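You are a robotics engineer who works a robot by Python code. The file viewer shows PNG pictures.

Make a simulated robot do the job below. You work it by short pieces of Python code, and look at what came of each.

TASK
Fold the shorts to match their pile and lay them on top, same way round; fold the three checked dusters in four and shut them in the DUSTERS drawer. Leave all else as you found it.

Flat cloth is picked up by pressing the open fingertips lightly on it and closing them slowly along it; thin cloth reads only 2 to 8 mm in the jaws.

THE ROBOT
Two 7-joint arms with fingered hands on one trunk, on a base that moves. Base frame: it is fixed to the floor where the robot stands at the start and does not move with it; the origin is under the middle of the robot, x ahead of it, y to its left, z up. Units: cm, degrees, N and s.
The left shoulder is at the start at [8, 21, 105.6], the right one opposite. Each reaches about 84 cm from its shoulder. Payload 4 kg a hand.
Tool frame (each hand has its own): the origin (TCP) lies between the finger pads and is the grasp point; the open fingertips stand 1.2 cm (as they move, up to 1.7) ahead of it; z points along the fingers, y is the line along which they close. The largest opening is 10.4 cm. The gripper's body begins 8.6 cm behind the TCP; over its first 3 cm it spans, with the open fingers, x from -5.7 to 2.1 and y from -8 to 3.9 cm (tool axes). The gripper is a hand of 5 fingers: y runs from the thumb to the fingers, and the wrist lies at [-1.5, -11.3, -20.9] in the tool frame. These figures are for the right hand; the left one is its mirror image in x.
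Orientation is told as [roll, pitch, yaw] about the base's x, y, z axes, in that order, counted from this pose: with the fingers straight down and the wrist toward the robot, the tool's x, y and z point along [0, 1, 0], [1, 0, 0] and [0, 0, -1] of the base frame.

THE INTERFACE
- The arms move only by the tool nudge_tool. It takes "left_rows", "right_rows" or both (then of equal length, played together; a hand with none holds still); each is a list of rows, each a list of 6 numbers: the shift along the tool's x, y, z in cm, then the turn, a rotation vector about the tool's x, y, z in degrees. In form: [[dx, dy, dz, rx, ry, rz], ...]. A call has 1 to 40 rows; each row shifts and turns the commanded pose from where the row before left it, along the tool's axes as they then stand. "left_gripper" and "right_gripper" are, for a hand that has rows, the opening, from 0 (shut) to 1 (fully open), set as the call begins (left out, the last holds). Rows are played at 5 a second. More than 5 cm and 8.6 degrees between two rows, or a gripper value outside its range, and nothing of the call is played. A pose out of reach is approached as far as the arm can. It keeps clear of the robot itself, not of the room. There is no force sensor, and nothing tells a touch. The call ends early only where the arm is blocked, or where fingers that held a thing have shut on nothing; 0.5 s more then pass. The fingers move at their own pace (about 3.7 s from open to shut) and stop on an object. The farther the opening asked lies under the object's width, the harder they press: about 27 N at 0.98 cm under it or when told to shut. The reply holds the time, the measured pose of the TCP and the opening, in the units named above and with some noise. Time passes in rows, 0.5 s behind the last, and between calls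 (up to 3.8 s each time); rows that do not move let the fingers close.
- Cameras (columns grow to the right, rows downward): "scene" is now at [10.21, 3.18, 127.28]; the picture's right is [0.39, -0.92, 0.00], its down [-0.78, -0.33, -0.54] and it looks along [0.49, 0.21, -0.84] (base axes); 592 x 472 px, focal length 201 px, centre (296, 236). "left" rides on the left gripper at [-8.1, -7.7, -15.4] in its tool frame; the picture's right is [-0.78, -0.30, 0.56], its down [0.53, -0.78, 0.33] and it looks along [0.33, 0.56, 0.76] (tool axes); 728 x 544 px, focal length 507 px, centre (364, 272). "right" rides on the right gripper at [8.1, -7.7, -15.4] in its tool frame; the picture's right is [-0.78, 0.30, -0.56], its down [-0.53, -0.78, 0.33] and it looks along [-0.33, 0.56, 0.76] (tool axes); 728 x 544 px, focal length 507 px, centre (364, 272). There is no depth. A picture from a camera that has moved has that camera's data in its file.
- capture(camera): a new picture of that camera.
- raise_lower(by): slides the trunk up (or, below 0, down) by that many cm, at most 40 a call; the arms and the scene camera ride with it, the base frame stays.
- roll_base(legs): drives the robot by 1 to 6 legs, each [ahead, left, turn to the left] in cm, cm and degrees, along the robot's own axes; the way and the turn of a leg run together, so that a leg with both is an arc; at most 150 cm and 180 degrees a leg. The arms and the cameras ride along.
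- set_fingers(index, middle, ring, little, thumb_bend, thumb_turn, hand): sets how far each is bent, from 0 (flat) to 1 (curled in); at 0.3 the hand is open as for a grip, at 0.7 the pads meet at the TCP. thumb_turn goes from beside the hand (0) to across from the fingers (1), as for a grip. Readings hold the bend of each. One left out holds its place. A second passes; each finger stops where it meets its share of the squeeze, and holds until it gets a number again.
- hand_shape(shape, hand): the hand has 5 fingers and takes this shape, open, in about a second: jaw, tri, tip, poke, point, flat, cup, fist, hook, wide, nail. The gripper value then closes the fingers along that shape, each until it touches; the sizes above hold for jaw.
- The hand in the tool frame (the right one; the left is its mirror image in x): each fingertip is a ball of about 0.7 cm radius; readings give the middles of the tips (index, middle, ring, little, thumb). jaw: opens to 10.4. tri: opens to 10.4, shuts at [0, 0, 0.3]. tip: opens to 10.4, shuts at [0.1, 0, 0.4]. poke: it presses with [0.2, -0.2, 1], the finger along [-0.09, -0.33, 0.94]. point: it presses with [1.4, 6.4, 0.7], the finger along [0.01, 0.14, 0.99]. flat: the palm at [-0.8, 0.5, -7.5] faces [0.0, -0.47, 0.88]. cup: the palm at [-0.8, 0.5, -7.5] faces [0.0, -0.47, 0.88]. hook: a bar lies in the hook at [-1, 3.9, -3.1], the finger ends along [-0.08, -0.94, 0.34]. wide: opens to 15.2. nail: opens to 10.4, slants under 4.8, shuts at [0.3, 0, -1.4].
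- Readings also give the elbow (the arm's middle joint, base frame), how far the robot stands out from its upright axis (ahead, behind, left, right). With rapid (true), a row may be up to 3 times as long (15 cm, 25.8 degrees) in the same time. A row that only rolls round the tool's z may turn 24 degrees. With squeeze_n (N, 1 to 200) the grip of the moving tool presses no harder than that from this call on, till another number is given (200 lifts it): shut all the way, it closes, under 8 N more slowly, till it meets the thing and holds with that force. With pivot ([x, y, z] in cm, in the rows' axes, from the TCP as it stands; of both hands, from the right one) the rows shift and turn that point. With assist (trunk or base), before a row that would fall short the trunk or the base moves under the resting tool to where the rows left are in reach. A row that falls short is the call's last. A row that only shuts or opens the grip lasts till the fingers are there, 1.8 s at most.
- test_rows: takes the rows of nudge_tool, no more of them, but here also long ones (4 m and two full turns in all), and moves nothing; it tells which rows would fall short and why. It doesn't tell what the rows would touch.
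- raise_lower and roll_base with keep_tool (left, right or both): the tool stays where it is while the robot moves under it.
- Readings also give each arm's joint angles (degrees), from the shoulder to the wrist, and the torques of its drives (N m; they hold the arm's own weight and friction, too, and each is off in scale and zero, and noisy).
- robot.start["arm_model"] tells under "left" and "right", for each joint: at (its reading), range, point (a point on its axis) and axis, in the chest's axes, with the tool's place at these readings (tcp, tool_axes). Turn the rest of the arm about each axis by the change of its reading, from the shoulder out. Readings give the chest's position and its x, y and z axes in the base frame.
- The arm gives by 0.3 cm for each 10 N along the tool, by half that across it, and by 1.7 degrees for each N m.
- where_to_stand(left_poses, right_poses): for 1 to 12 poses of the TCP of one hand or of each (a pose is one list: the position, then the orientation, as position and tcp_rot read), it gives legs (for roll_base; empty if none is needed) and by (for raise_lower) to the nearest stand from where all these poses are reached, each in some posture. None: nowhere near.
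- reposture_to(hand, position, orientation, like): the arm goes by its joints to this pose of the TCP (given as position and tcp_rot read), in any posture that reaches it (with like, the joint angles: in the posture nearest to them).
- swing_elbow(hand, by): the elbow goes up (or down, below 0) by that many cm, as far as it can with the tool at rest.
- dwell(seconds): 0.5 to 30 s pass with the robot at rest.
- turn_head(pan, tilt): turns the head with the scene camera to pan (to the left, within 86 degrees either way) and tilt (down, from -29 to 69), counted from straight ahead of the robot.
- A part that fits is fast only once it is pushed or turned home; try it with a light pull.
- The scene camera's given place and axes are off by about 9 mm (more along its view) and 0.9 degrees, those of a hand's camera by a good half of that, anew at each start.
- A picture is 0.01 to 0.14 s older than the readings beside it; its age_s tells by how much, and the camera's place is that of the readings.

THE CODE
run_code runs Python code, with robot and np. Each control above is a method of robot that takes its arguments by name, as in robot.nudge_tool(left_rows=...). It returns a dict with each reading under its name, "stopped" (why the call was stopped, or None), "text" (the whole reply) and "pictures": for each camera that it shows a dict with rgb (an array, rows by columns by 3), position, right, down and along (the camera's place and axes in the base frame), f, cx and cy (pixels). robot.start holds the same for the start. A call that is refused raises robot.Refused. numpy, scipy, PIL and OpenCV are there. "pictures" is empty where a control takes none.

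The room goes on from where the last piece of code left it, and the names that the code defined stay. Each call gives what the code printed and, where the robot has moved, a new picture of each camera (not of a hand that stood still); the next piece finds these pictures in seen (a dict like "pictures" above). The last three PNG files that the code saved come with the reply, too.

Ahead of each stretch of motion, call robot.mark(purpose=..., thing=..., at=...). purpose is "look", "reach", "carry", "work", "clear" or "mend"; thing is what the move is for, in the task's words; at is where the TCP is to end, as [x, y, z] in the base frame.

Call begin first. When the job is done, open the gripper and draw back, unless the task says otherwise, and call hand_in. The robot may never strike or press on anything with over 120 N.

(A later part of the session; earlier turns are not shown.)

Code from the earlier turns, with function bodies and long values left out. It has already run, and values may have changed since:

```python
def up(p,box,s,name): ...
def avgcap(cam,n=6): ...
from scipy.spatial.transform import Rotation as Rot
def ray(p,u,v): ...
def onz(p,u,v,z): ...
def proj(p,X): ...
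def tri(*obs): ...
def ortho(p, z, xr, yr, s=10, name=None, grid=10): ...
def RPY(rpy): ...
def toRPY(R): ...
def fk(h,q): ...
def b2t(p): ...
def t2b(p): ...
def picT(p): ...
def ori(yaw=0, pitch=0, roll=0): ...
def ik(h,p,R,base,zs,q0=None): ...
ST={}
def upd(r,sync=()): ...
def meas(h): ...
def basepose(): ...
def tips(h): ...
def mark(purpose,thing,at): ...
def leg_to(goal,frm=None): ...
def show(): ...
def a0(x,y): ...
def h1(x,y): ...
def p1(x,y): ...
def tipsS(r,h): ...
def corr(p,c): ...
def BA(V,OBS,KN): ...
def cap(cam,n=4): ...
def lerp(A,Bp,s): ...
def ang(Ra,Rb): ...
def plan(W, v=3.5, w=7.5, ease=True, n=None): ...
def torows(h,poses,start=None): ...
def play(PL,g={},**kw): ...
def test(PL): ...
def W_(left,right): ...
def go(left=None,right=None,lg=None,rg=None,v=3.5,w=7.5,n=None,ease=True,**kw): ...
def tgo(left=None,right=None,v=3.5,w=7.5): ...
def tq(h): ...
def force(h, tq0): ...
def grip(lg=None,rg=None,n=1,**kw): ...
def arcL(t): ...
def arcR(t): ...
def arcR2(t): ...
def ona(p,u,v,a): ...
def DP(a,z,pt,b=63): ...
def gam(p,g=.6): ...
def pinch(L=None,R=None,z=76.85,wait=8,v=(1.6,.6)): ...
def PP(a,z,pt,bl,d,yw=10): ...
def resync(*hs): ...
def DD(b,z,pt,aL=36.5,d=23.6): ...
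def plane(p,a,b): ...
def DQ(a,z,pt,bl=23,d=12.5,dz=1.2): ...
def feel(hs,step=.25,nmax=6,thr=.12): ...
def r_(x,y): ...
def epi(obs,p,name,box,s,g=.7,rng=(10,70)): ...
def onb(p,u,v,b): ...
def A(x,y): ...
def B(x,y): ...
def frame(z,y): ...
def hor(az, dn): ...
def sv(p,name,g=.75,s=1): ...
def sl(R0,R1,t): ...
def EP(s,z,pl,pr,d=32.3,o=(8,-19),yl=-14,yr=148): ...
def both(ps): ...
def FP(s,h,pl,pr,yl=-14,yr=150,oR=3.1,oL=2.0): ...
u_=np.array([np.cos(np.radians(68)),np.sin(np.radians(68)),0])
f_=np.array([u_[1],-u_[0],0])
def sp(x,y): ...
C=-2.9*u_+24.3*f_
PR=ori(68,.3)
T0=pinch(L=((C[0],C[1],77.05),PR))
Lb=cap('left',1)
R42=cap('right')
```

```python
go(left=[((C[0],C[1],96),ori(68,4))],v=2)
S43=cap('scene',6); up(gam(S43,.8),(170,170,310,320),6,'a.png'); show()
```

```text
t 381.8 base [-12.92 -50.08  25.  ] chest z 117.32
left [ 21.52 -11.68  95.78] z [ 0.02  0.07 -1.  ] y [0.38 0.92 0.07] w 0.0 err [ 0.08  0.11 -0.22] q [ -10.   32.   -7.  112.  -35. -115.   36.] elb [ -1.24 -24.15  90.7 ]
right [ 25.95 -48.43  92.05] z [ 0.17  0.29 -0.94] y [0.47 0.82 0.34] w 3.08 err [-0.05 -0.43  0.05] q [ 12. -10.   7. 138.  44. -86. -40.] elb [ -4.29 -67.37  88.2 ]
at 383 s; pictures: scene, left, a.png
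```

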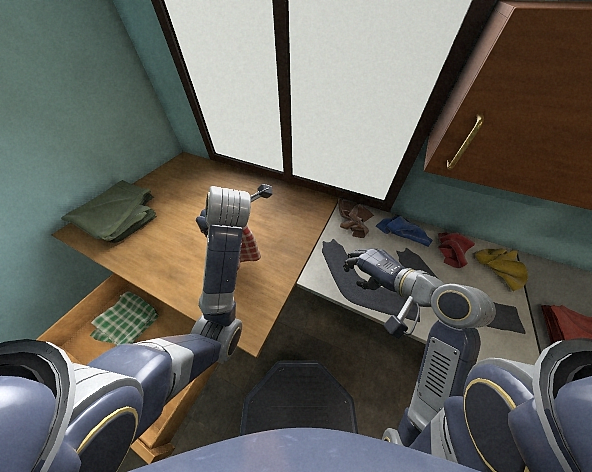

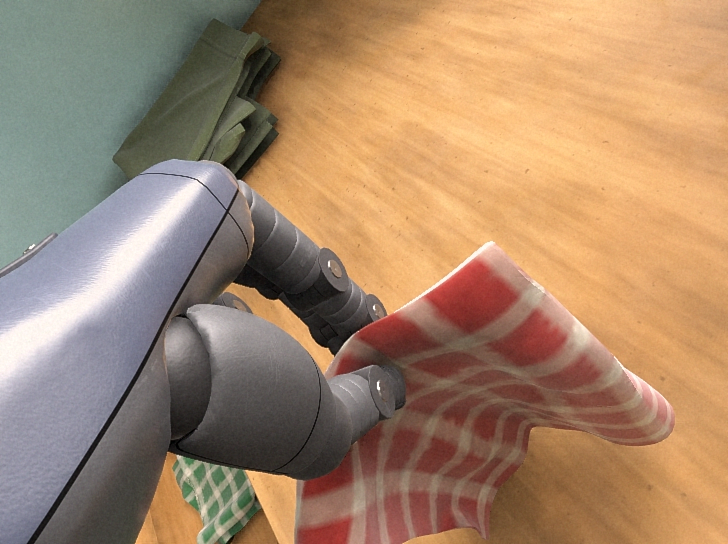

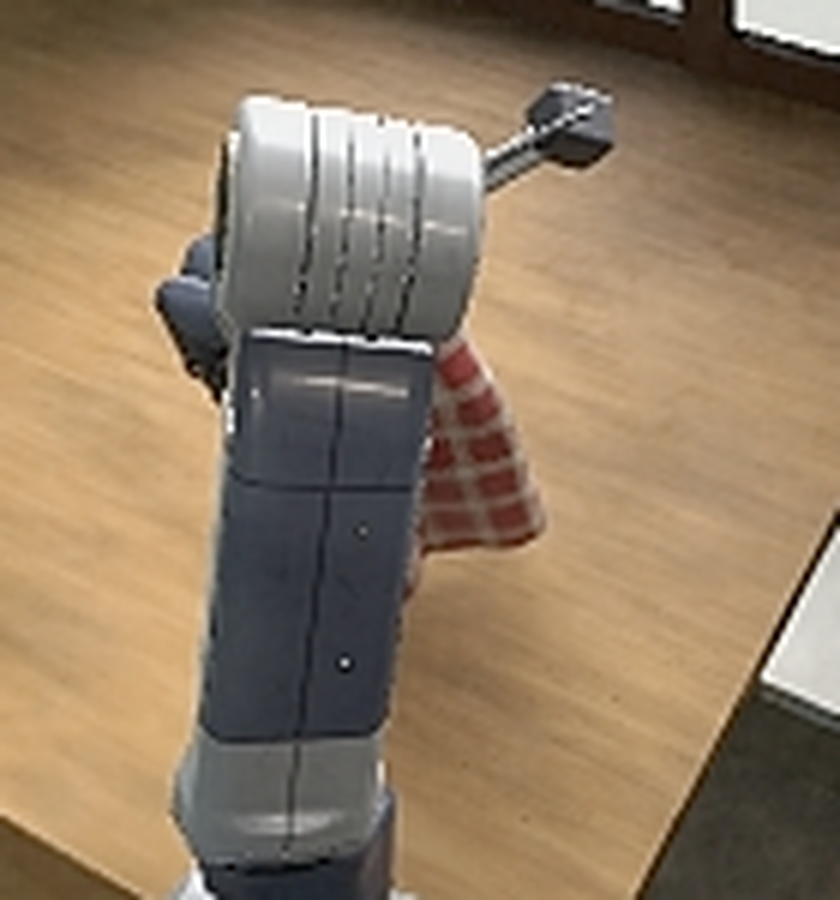

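```python
def emu(poses,bn,dz=0):
    bc=basepose(); th=bc[2]-bn[2]; Rz=Rot.from_euler('z',th,degrees=True).as_matrix()
    return [(Rz@(np.array(p,float)-[bn[0],bn[1],0])+[bc[0],bc[1],dz],Rz@R) for p,R in poses]
def qtest(left=None,right=None):
    import io,contextlib
    with contextlib.redirect_stdout(io.StringIO()): r=tgo(left=left,right=right,v=5,w=8.5)
    t=r['text'].split('\n')[0]; return t[:260]
Wd=[((-12,-8,96),ori(0,5)),((-18,-8,84),ori(0,5)),((-19.5,-8,81.5),ori(0,5)),((-15.5,-8,76.5),ori(0,5)),((-11,-8,71),ori(0,8)),((-7.5,-8,67.3),ori(0,10))]
for bn in ((-13,-50,70),(-22,-50,60),(-28,-50,45),(-30,-52,60),(-36,-50,40)):
    for dz in (0,5): print(bn,dz,qtest(left=emu(Wd,bn,dz)))
```

```text
(-13, -50, 70) 0 every row is in reach
(-13, -50, 70) 5 every row is in reach
(-22, -50, 60) 0 every row is in reach
(-22, -50, 60) 5 every row is in reach
(-28, -50, 45) 0 every row is in reach
(-28, -50, 45) 5 every row is in reach
(-30, -52, 60) 0 every row is in reach
(-30, -52, 60) 5 every row is in reach
(-36, -50, 40) 0 every row is in reach
(-36, -50, 40) 5 every row is in reach
at 383 s; pictures: scene
```

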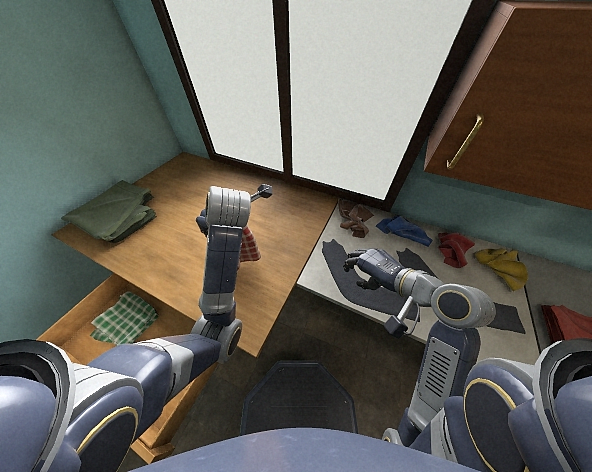

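```python
mark('carry','red checked duster',(-7.5,-8,67.3))
r=robot.roll_base(legs=[leg_to((-28,-50,45))]); upd(r); print(r['stopped']); resync()
W=[((-12,-8,94),ori(0,4))]
print(qtest(left=W)); go(left=W,w=7)
S44=cap('scene',6); L44=cap('left'); R44=cap('right'); up(gam(S44,.8),(130,170,330,370),5,'a.png'); show()
```

```text
None
every row is in reach
t 389.1 base [-28.2  -49.68  45.1 ] chest z 117.35
left [-12.    -7.98  94.02] z [ 0.07 -0.   -1.  ] y [ 1.   -0.    0.07] w 0.0 err [-0.    0.02  0.02] q [  13.   23.    4.  120.   38. -115.  -37.] elb [-32.09 -21.38  89.  ]
right [  7.77 -35.07  92.07] z [ 0.06  0.33 -0.94] y [0.16 0.93 0.34] w 3.08 err [ 0.07  0.05 -0.05] q [ 12. -11.   7. 138.  44. -86. -40.] elb [-13.99 -63.36  88.2 ]
at 390 s; pictures: scene, right, left, a.png
```

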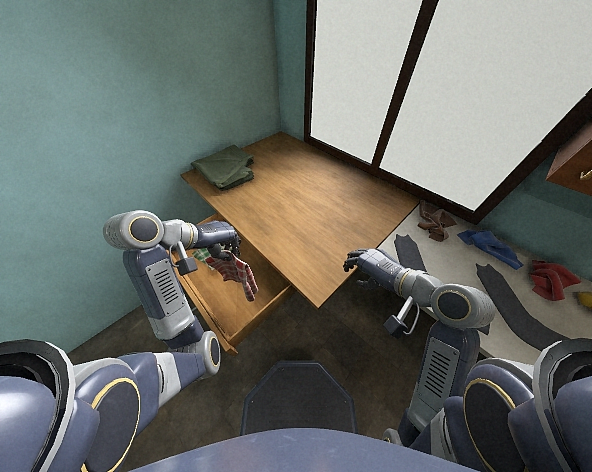

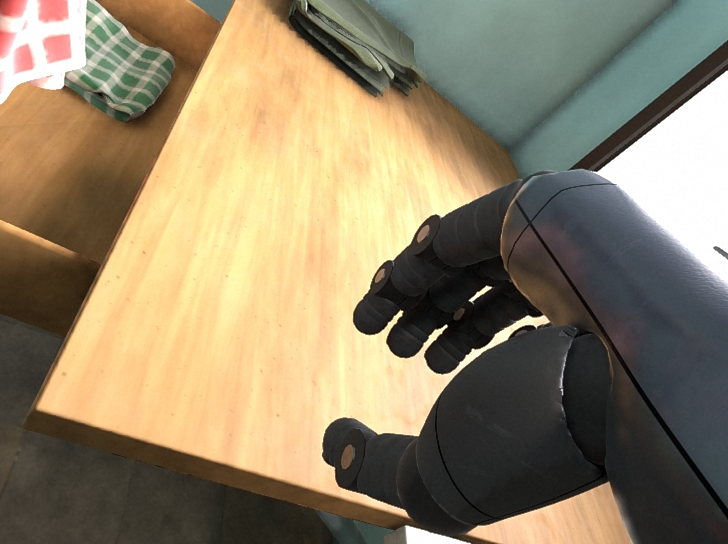

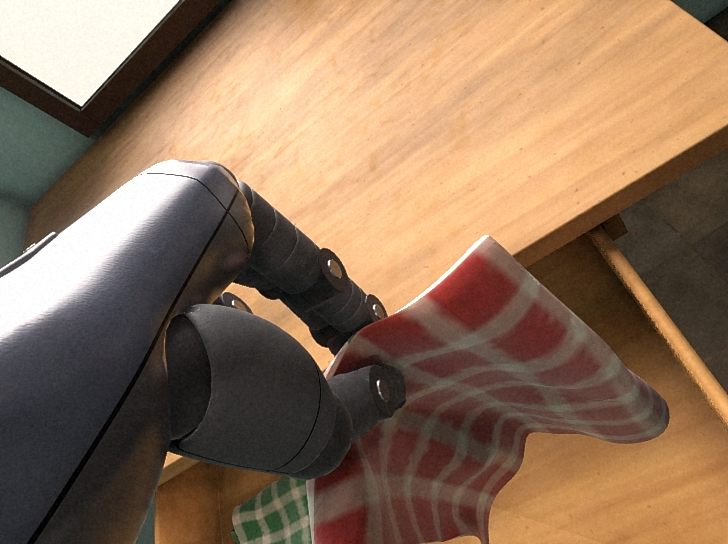

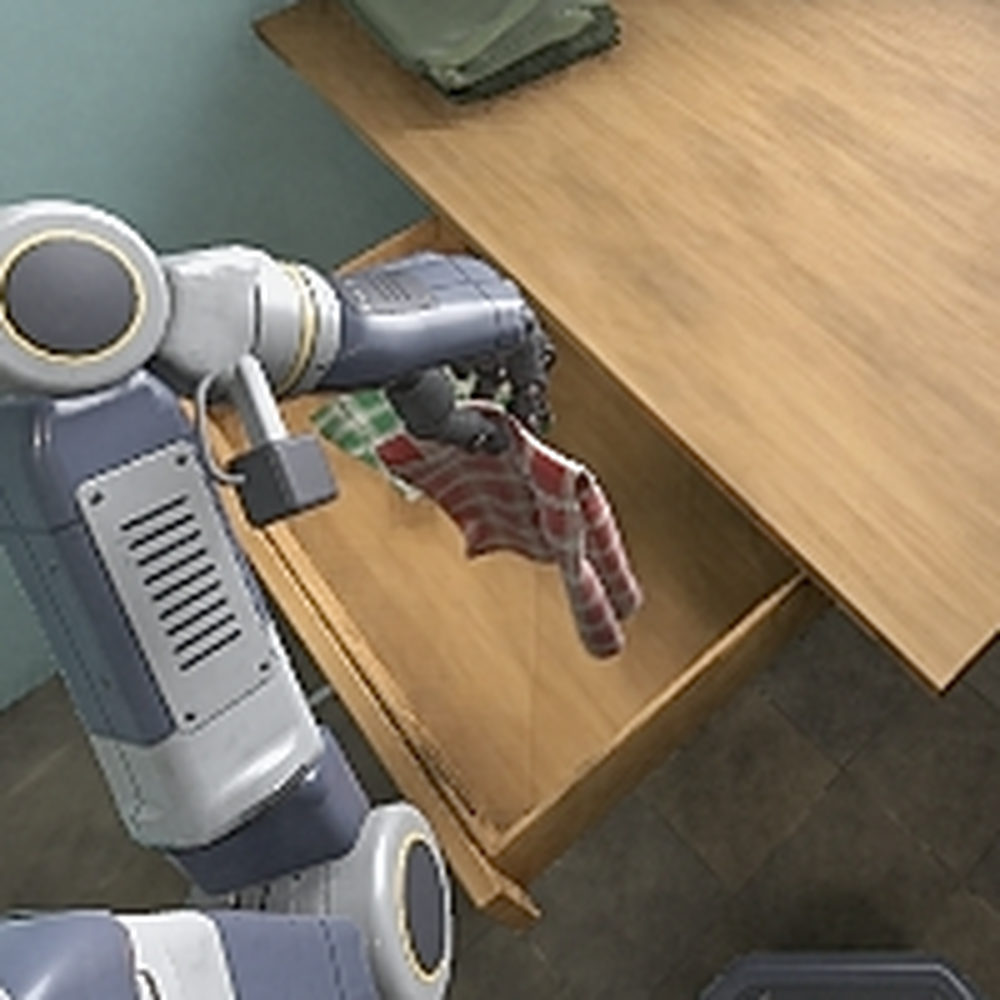

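```python
print('fold corner',tri((L44,660,432),(S44,250.6,301)),'free corner',tri((L44,488,541),(S44,223.4,281.6)))
print('far half fold corner',onz(S44,130+632/5,170+612/5,78.5))
print('side rim',onz(L44,597,232,72.5),onz(L44,726,408,72.5),'table edge',onz(L44,520,253,76),onz(L44,727,122,76))
ortho(gam(S44,.8),73,(-35,10),(-30,40),12,'a.png',5); up(gam(R44,1.6),(0,0,200,140),5,'b.png')
```

```text
fold corner (array([-14.67, -14.36,  75.98]), [0.23, 0.23]) free corner (array([-17.09,  -3.95,  79.15]), [0.1, 0.1])
far half fold corner [-11.65 -14.44  78.5 ]
side rim [ -0.27 -18.2   72.5 ] [-14.51 -18.05  72.5 ] table edge [ -0.46 -12.97  76.  ] [ -0.27 -27.92  76.  ]
at 390 s; pictures: a.png, b.png
```

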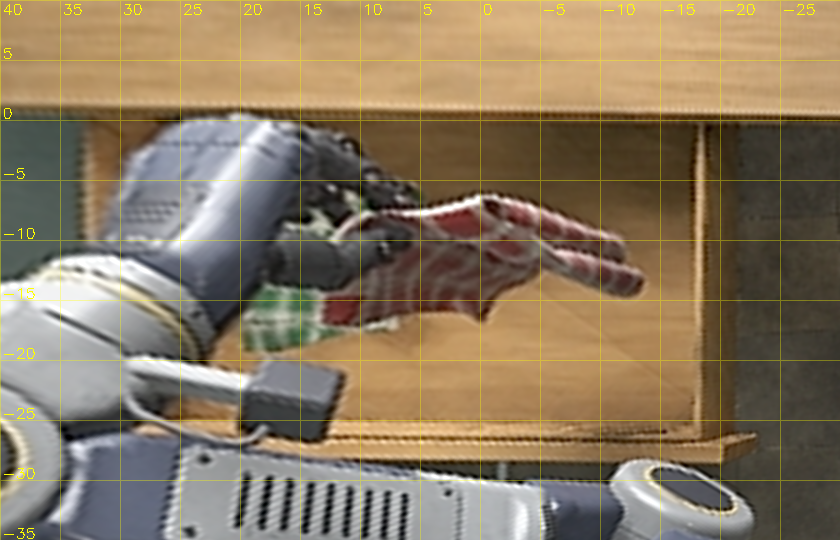

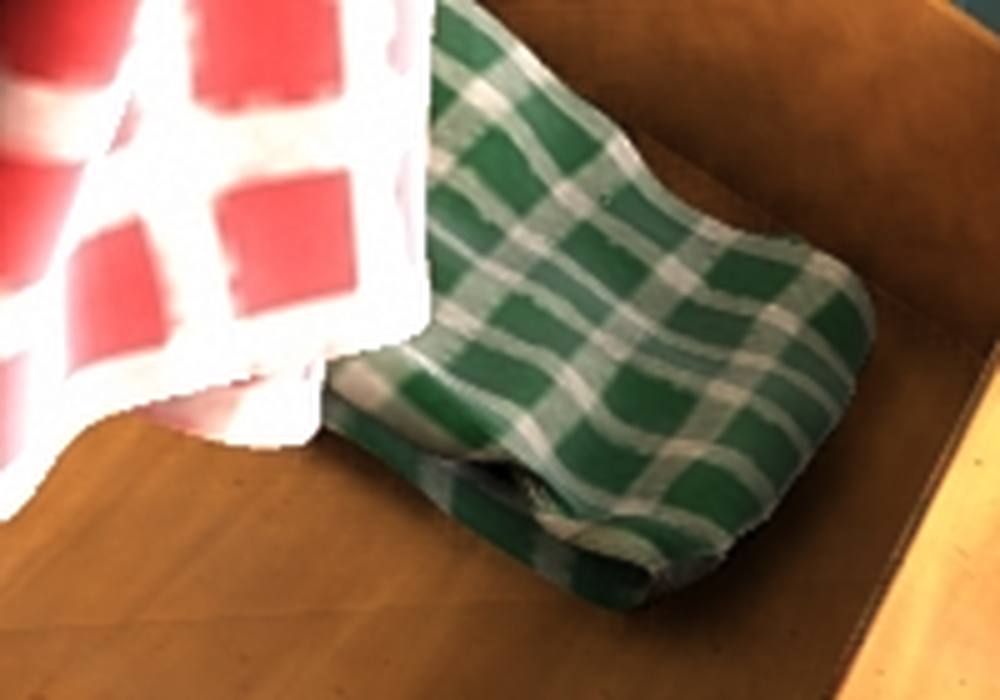

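```python
bb=-7.8
Wd=[((-18,bb,86),ori(0,3)),((-19.8,bb,82),ori(0,2)),((-18.5,bb,79.5),ori(0,2)),((-15,bb,75),ori(0,2)),((-11.3,bb,70.5),ori(0,1)),((-8.5,bb,67.2),ori(0,0))]
print(qtest(left=Wd))
go(left=Wd,v=[2.8,2,1.8,1.8,1.8,1.6])
S45=cap('scene',6); L45=cap('left'); up(gam(S45,.7),(170,220,310,360),6,'a.png'); sv(L45,'b.png',.6); show()
```

```text
every row is in reach
t 394.5 base [-28.2  -49.68  45.1 ] chest z 117.35
left [-8.49 -7.77 67.15] z [-0.  0. -1.] y [1. 0. 0.] w 0.0 err [ 0.01  0.03 -0.05] q [ 10.   2.  -2.  86.  32. -67. -60.] elb [-38.02 -30.45  87.3 ]
right [  7.77 -35.09  92.07] z [ 0.06  0.33 -0.94] y [0.16 0.93 0.34] w 3.08 err [ 0.08  0.03 -0.05] q [ 12. -11.   7. 138.  44. -86. -40.] elb [-14.   -63.26  88.2 ]
at 394 s; pictures: scene, left, a.png, b.png
```

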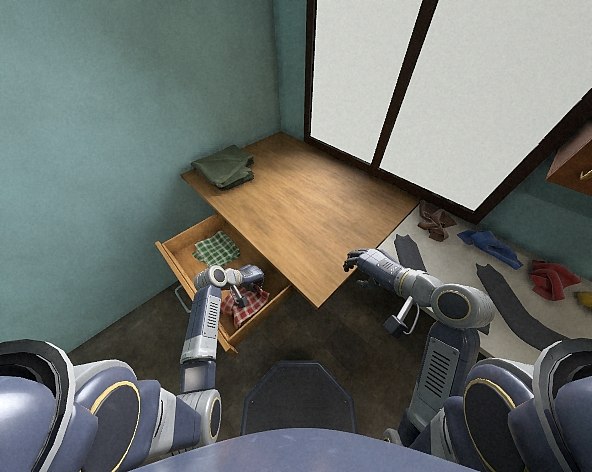

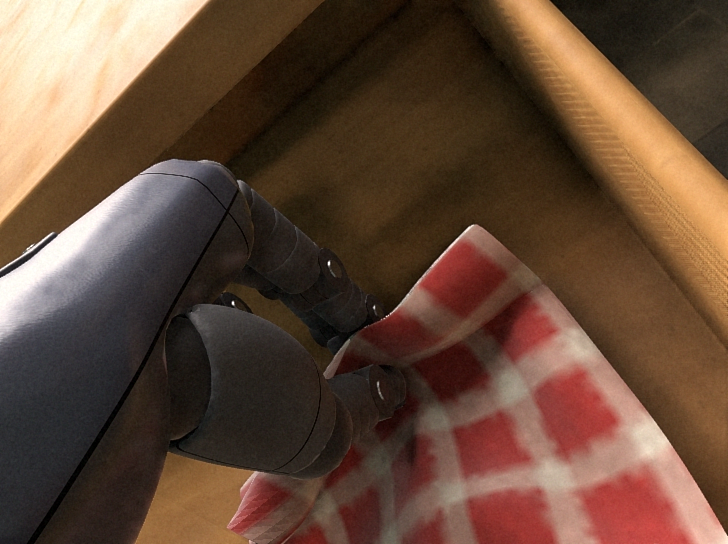

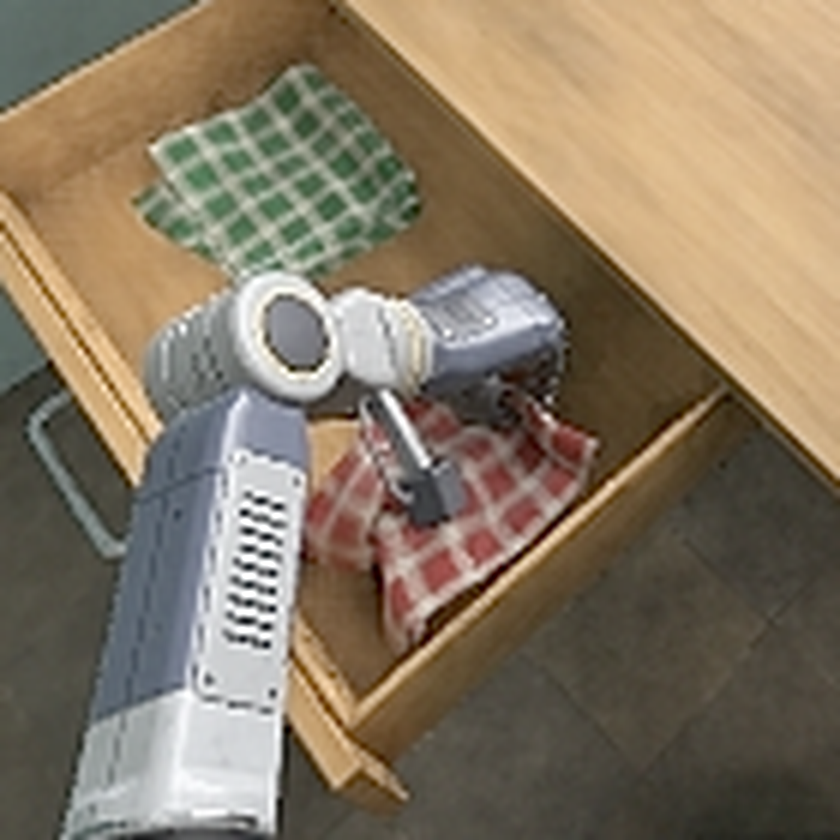

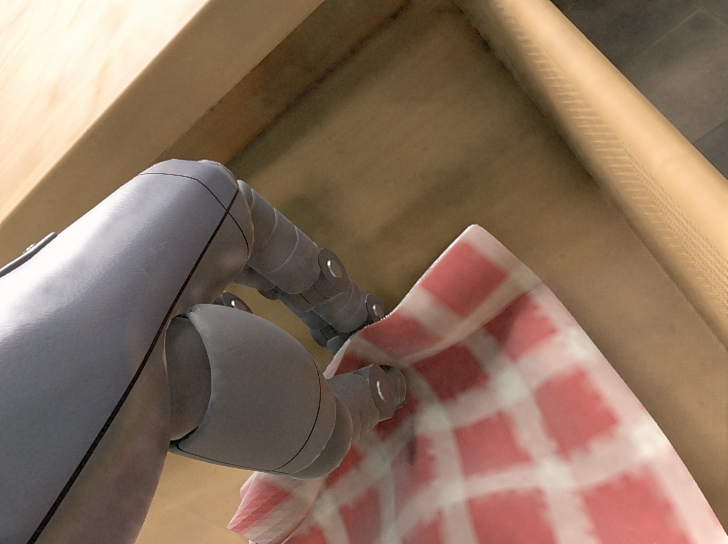

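```python
mark('clear','red checked duster',(-12,-2,88))
grip(lg=.4,n=3)
Lc=cap('left',1); sv(Lc,'b.png',.6)
go(left=[((-7.6,bb+1,71),ori(0,0)),((-8,bb+2,79),ori(0,0)),((-6,0,88),ori(0,0))],v=[1.3,2.5,3])
S46=cap('scene',6); L46=cap('left'); up(gam(S46,.7),(170,220,310,360),6,'a.png'); show()
```

```text
t 398.6 base [-28.2  -49.68  45.1 ] chest z 117.35
left [-5.96  0.04 87.98] z [-0.01 -0.   -1.  ] y [ 1.    0.   -0.01] w 4.32 err [ 0.04  0.04 -0.02] q [  12.   30.   -1.   94.   31. -100.  -45.] elb [-30.2  -18.47  90.5 ]
right [  7.78 -35.07  92.07] z [ 0.06  0.33 -0.94] y [0.16 0.93 0.34] w 3.08 err [ 0.08  0.05 -0.05] q [ 12. -11.   7. 138.  44. -86. -40.] elb [-14.09 -63.38  88.2 ]
at 399 s; pictures: scene, left, b.png, a.png
```

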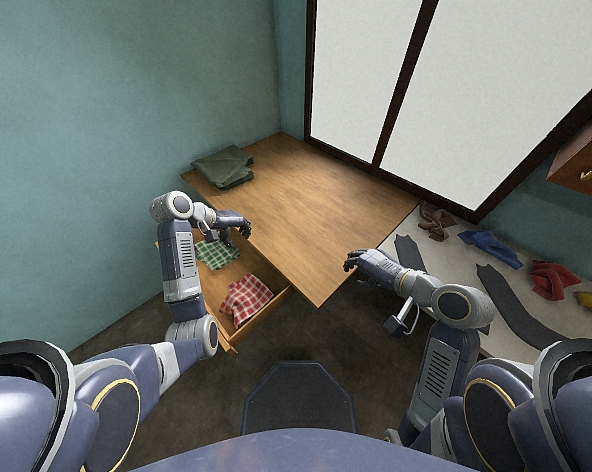

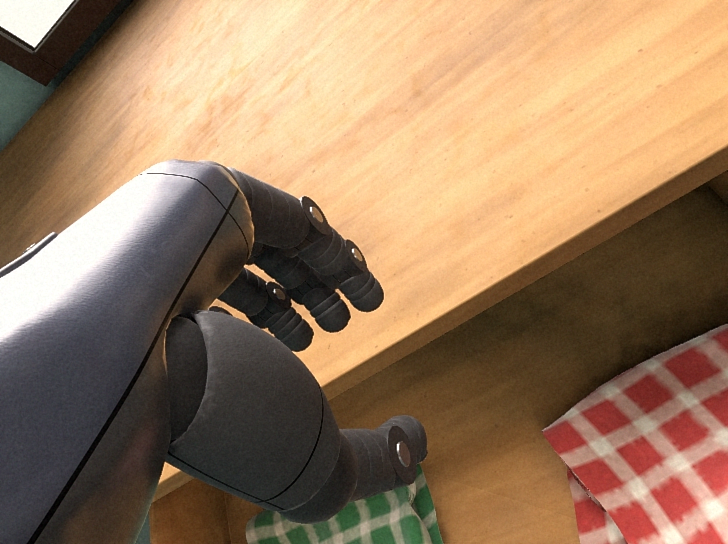

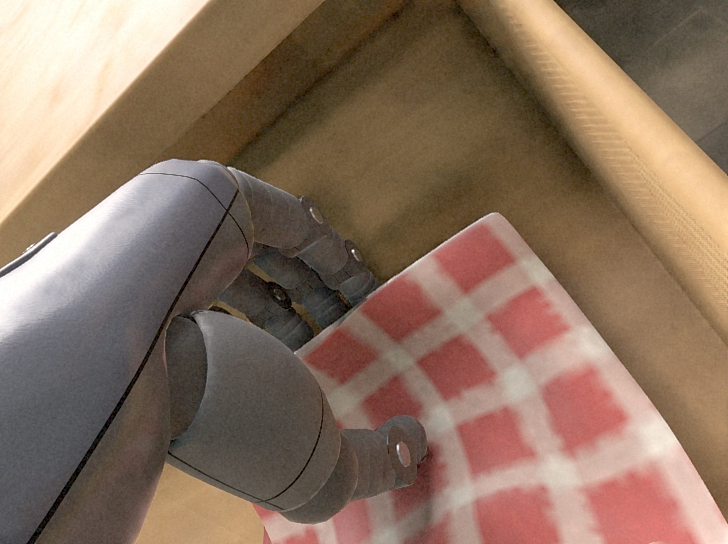

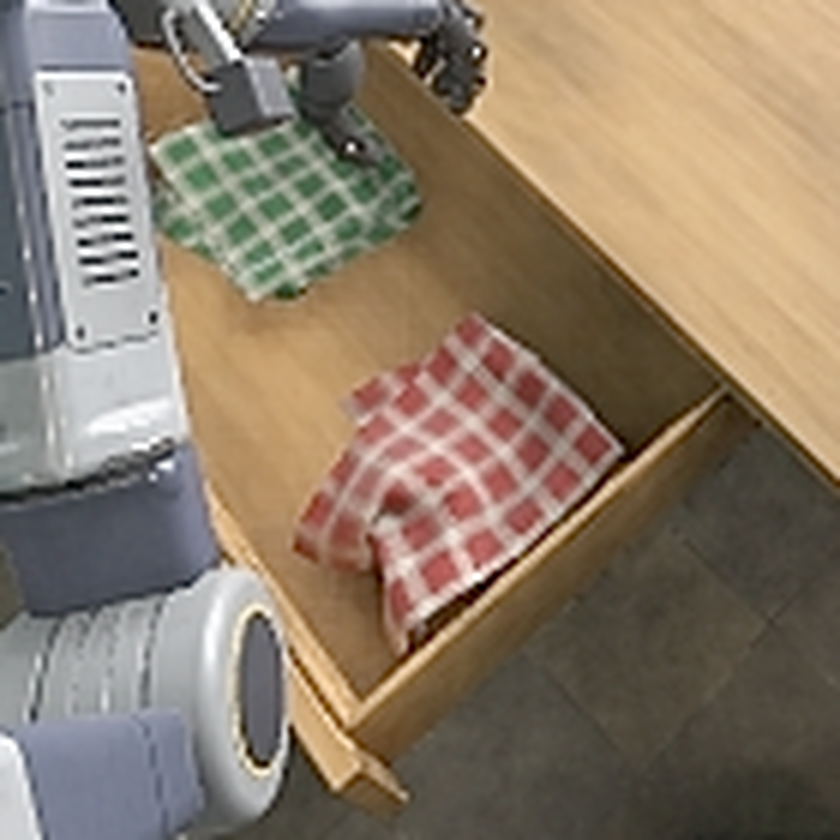

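```python
S46=cap('scene',12)
ortho(gam(S46,.7),65,(-30,4),(-22,14),25,'a.png',2); ortho(gam(L46,.6),65,(-30,4),(-22,14),25,'b.png',2)
```

```text
at 399 s; pictures: a.png, b.png
```

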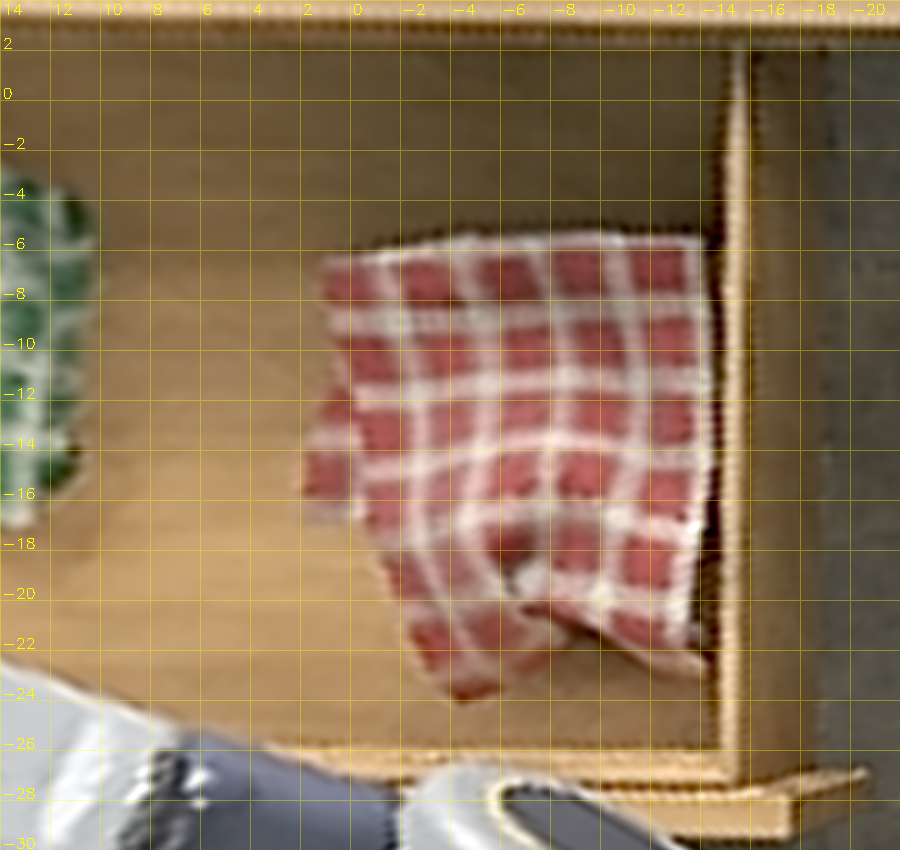

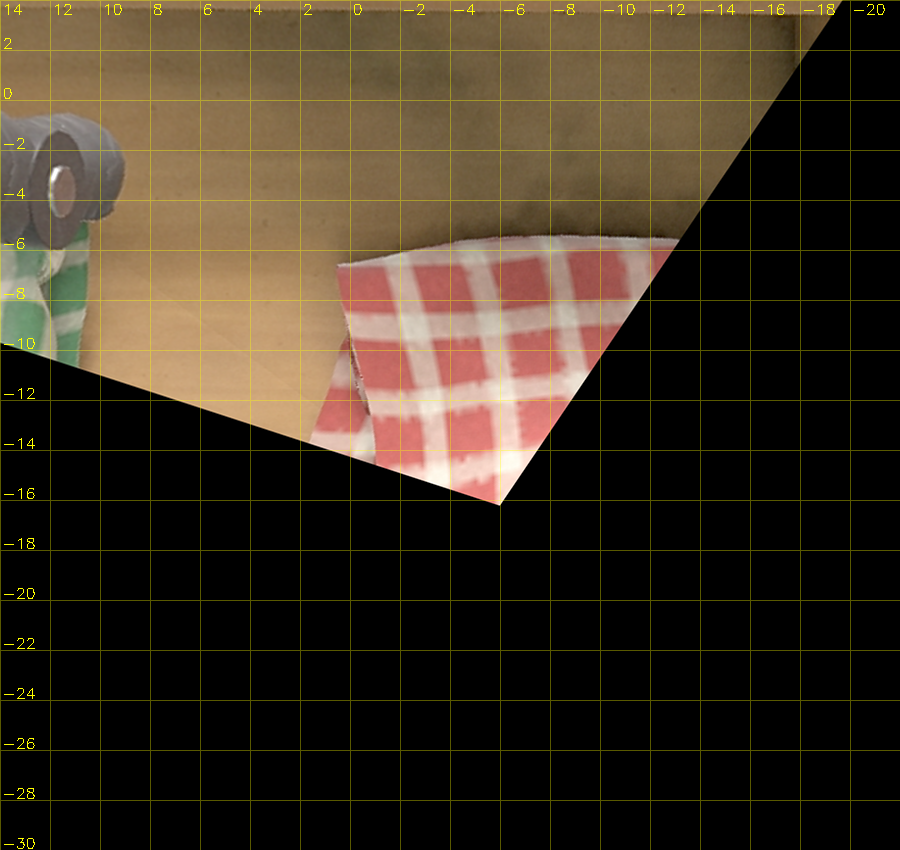

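```python
mark('mend','red checked duster',(-6.9,-7.2,65.6))
r=robot.hand_shape(shape='tri',hand='left'); upd(r)
go(left=[((-8.5,-6,80),ori(0,2))],lg=.35,n=12)
def tipsT(h): 
    p,R=meas(h); return (tips(h)-p)@R
print(tipsT('left')); L47=cap('left'); sv(L47,'a.png',.6); show()
go(left=[((-7.2,-7.2,69),ori(0,1))],v=2.5)
L48=cap('left'); sv(L48,'b.png',.6); print(tipsT('left'))
ortho(gam(L48,.6),65,(-20,4),(-22,6),25,'c.png',2)
```

```text
[[-0.85  2.58  0.38]
 [ 0.94  2.51  0.48]
 [ 2.5  -0.71 -5.47]
 [ 3.6  -0.75 -6.22]
 [-0.01 -2.57  0.26]]
t 402.4 base [-28.2  -49.68  45.1 ] chest z 117.35
left [-8.48 -5.98 79.96] z [ 0.03  0.   -1.  ] y [1.   0.   0.03] w 3.62 err [ 0.02  0.02 -0.04] q [ 12.  10.  -1. 102.  32. -88. -50.] elb [-35.69 -27.07  87.5 ]
right [  7.78 -35.08  92.06] z [ 0.06  0.33 -0.94] y [0.16 0.93 0.34] w 3.08 err [ 0.08  0.04 -0.06] q [ 12. -11.   7. 138.  44. -86. -40.] elb [-14.   -63.26  88.2 ]
[[-0.85  2.58  0.38]
 [ 0.94  2.51  0.48]
 [ 2.5  -0.71 -5.47]
 [ 3.6  -0.75 -6.22]
 [-0.01 -2.57  0.26]]
at 404 s; pictures: scene, left, a.png, b.png, c.png
```

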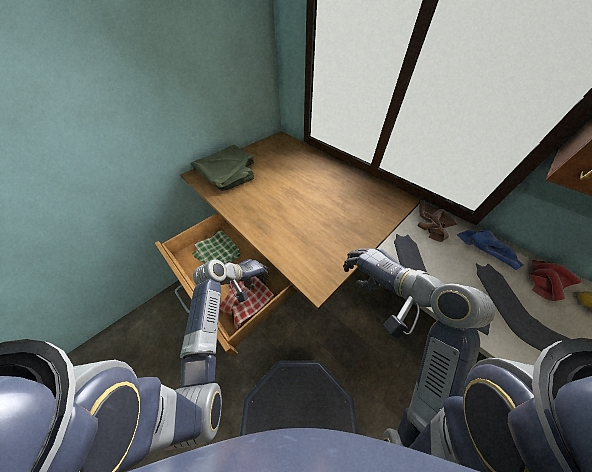

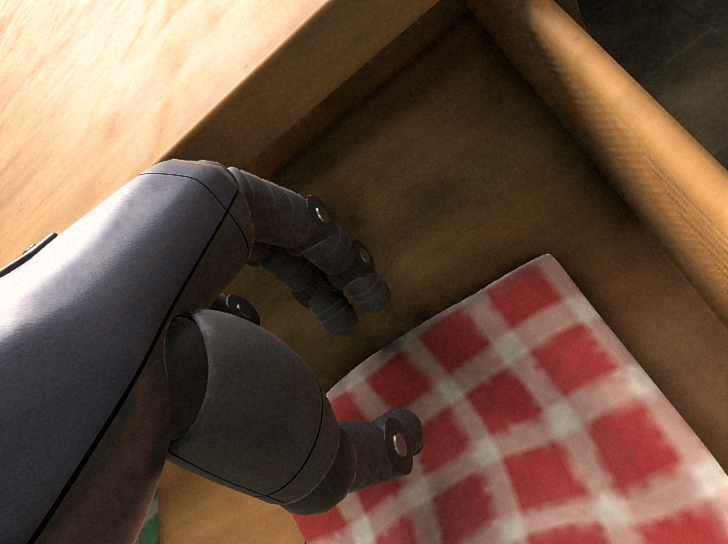

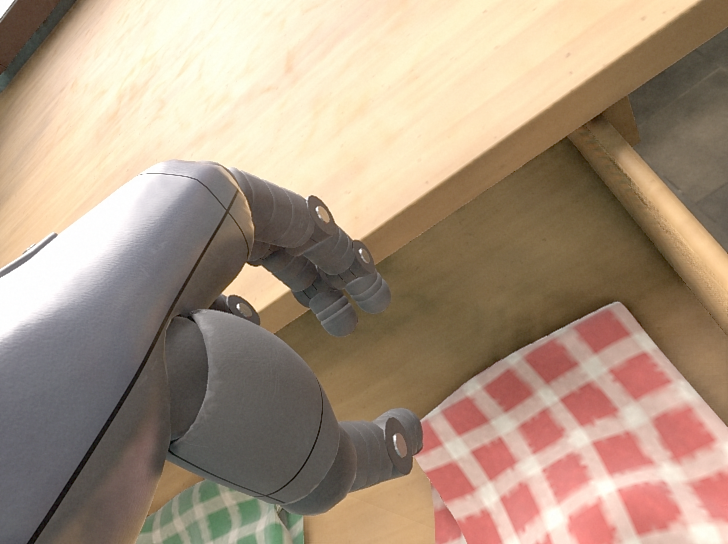

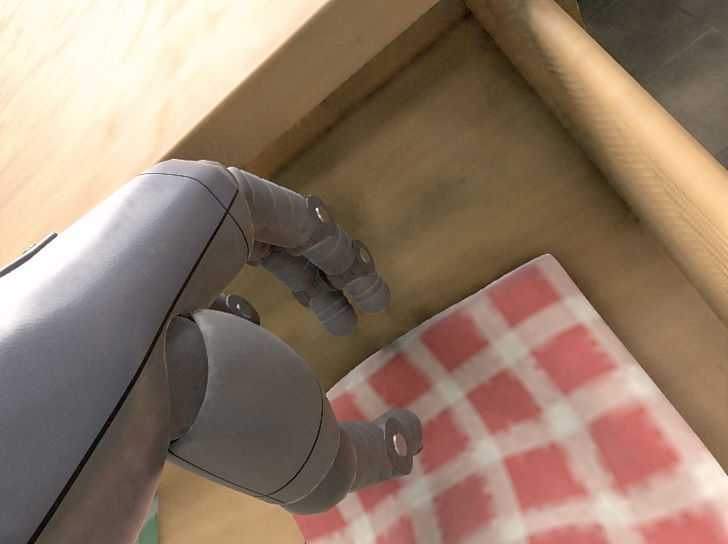

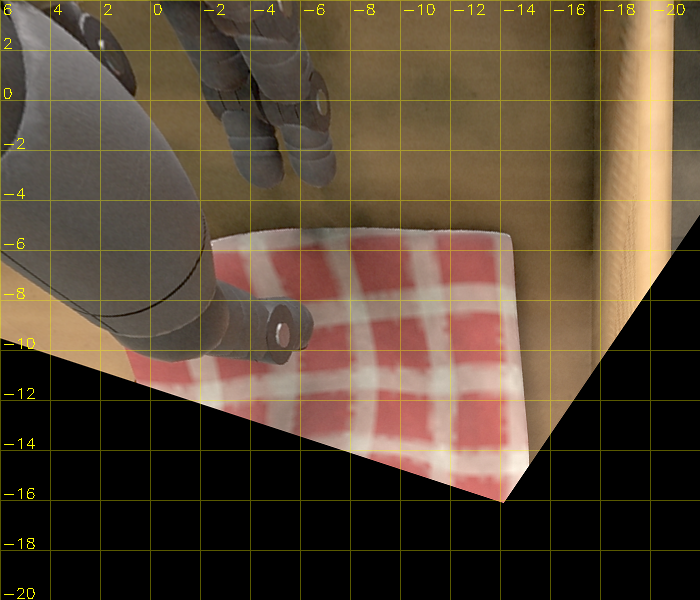

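```python
print(tri((L47,617,302),(L48,551,254)))
PR=ori(0,0.5)
T0=pinch(L=((-6.9,-7.2,65.55),PR)); show()
```

```text
(array([ -5.77, -14.41,  65.59]), [0.04, 0.04])
left press [-1.24 -0.6   6.27] tips z [64.75 64.65 70.58 71.33 64.82]
t 405.1 base [-28.2  -49.68  45.1 ] chest z 117.37
left [-6.91 -7.17 65.81] z [ 0.01  0.   -1.  ] y [1.   0.   0.01] w 3.7 err [-0.01  0.03  0.26] q [  9.   5.  -3.  80.  32. -63. -61.] elb [-37.18 -29.32  87.3 ]
right [  7.76 -35.12  92.08] z [ 0.06  0.33 -0.94] y [0.16 0.93 0.34] w 3.08 err [ 0.06 -0.   -0.04] q [ 12. -11.   7. 138.  44. -86. -40.] elb [-13.99 -63.36  88.3 ]
at 405 s; pictures: scene, left
```

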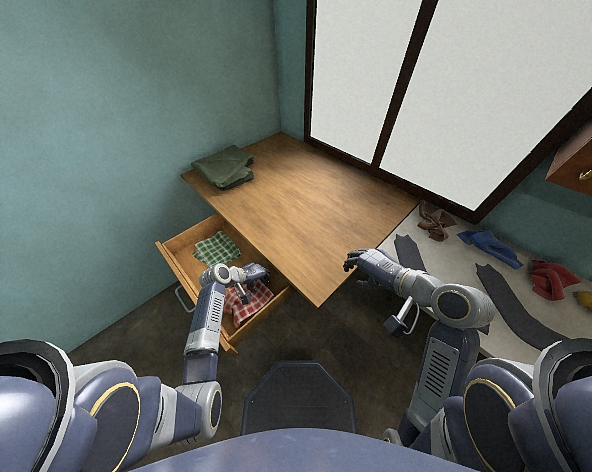

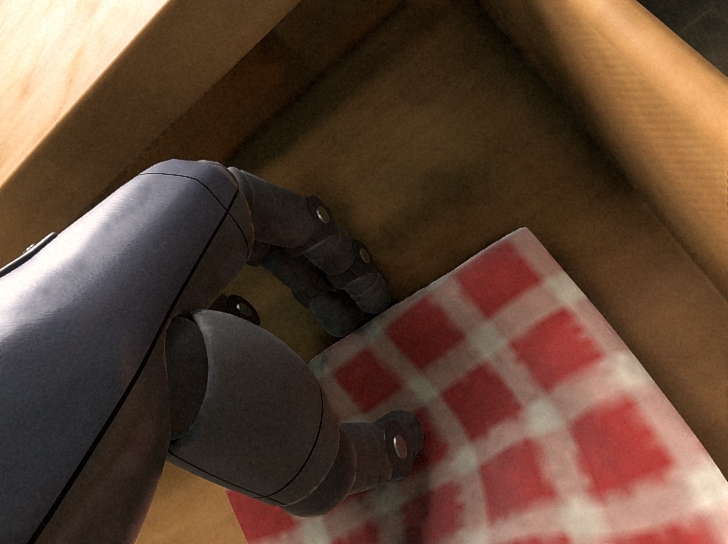

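```python
go(left=[((-7.0,-7.2,65.55),ori(0,-1))],lg=0,n=7,ease=False); grip(lg=0,n=1)
La=cap('left',1); sv(La,'a.png',.6); print(ST['left_opening'] if 'left_opening' in ST else '')
go(left=[((-9,-7.2,72),ori(0,0))],v=1.8); show()
```

```text
t 409.9 base [-28.2  -49.68  45.1 ] chest z 117.35
left [-8.97 -7.22 71.94] z [-0.01 -0.   -1.  ] y [ 1.    0.   -0.01] w 0.0 err [ 0.03 -0.02 -0.06] q [ 11.   4.  -1.  93.  30. -76. -56.] elb [-37.41 -29.76  87.3 ]
right [  7.78 -35.08  92.07] z [ 0.06  0.33 -0.94] y [0.16 0.93 0.34] w 3.08 err [ 0.08  0.04 -0.05] q [ 12. -11.   7. 138.  44. -86. -40.] elb [-14.   -63.26  88.2 ]
at 410 s; pictures: scene, left, a.png
```

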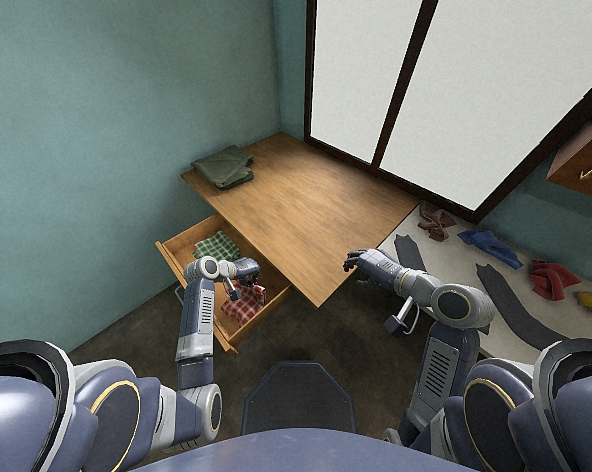

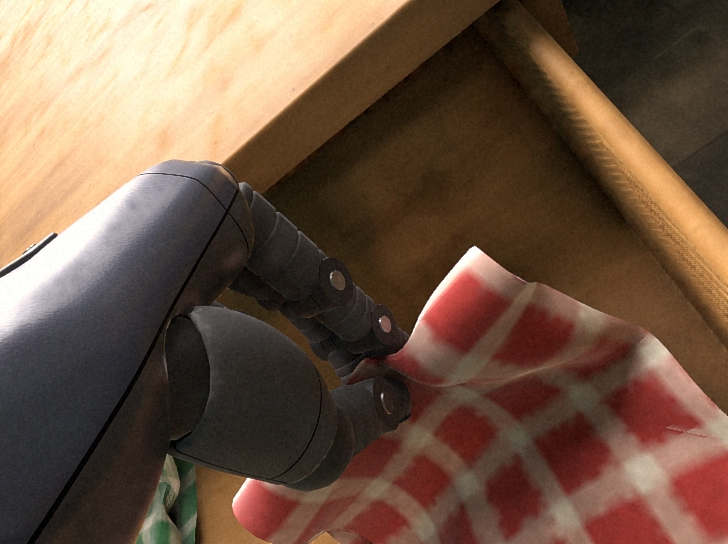

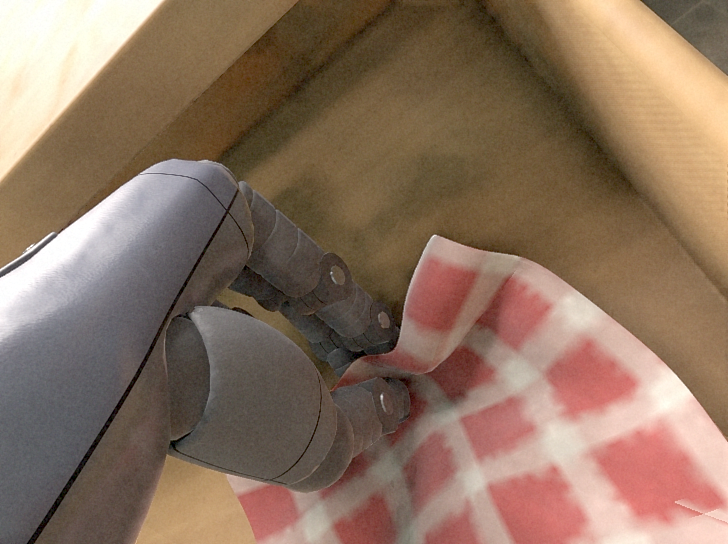

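```python
go(left=[((-14,-7.5,82),ori(0,0)),((-15,-7.5,91),ori(0,0))],v=2.2)
S49=cap('scene',8); L49=cap('left'); R49=cap('right'); up(gam(S49,.7),(170,200,310,340),6,'a.png'); up(gam(R49,1.6),(0,0,240,200),4,'b.png'); sv(L49,'c.png',.6); show()
```

```text
t 412.6 base [-28.2  -49.68  45.1 ] chest z 117.33
left [-14.97  -7.5   90.96] z [-0.01 -0.   -1.  ] y [ 1.    0.   -0.01] w 0.0 err [ 0.03 -0.   -0.04] q [  20.   19.   -0.  120.   37. -115.  -42.] elb [-34.11 -22.79  88.3 ]
right [  7.75 -35.06  92.07] z [ 0.06  0.33 -0.94] y [0.16 0.93 0.34] w 3.08 err [ 0.05  0.06 -0.05] q [ 12. -11.   7. 138.  44. -86. -40.] elb [-14.   -63.26  88.2 ]
at 415 s; pictures: scene, left, a.png, b.png, c.png
```

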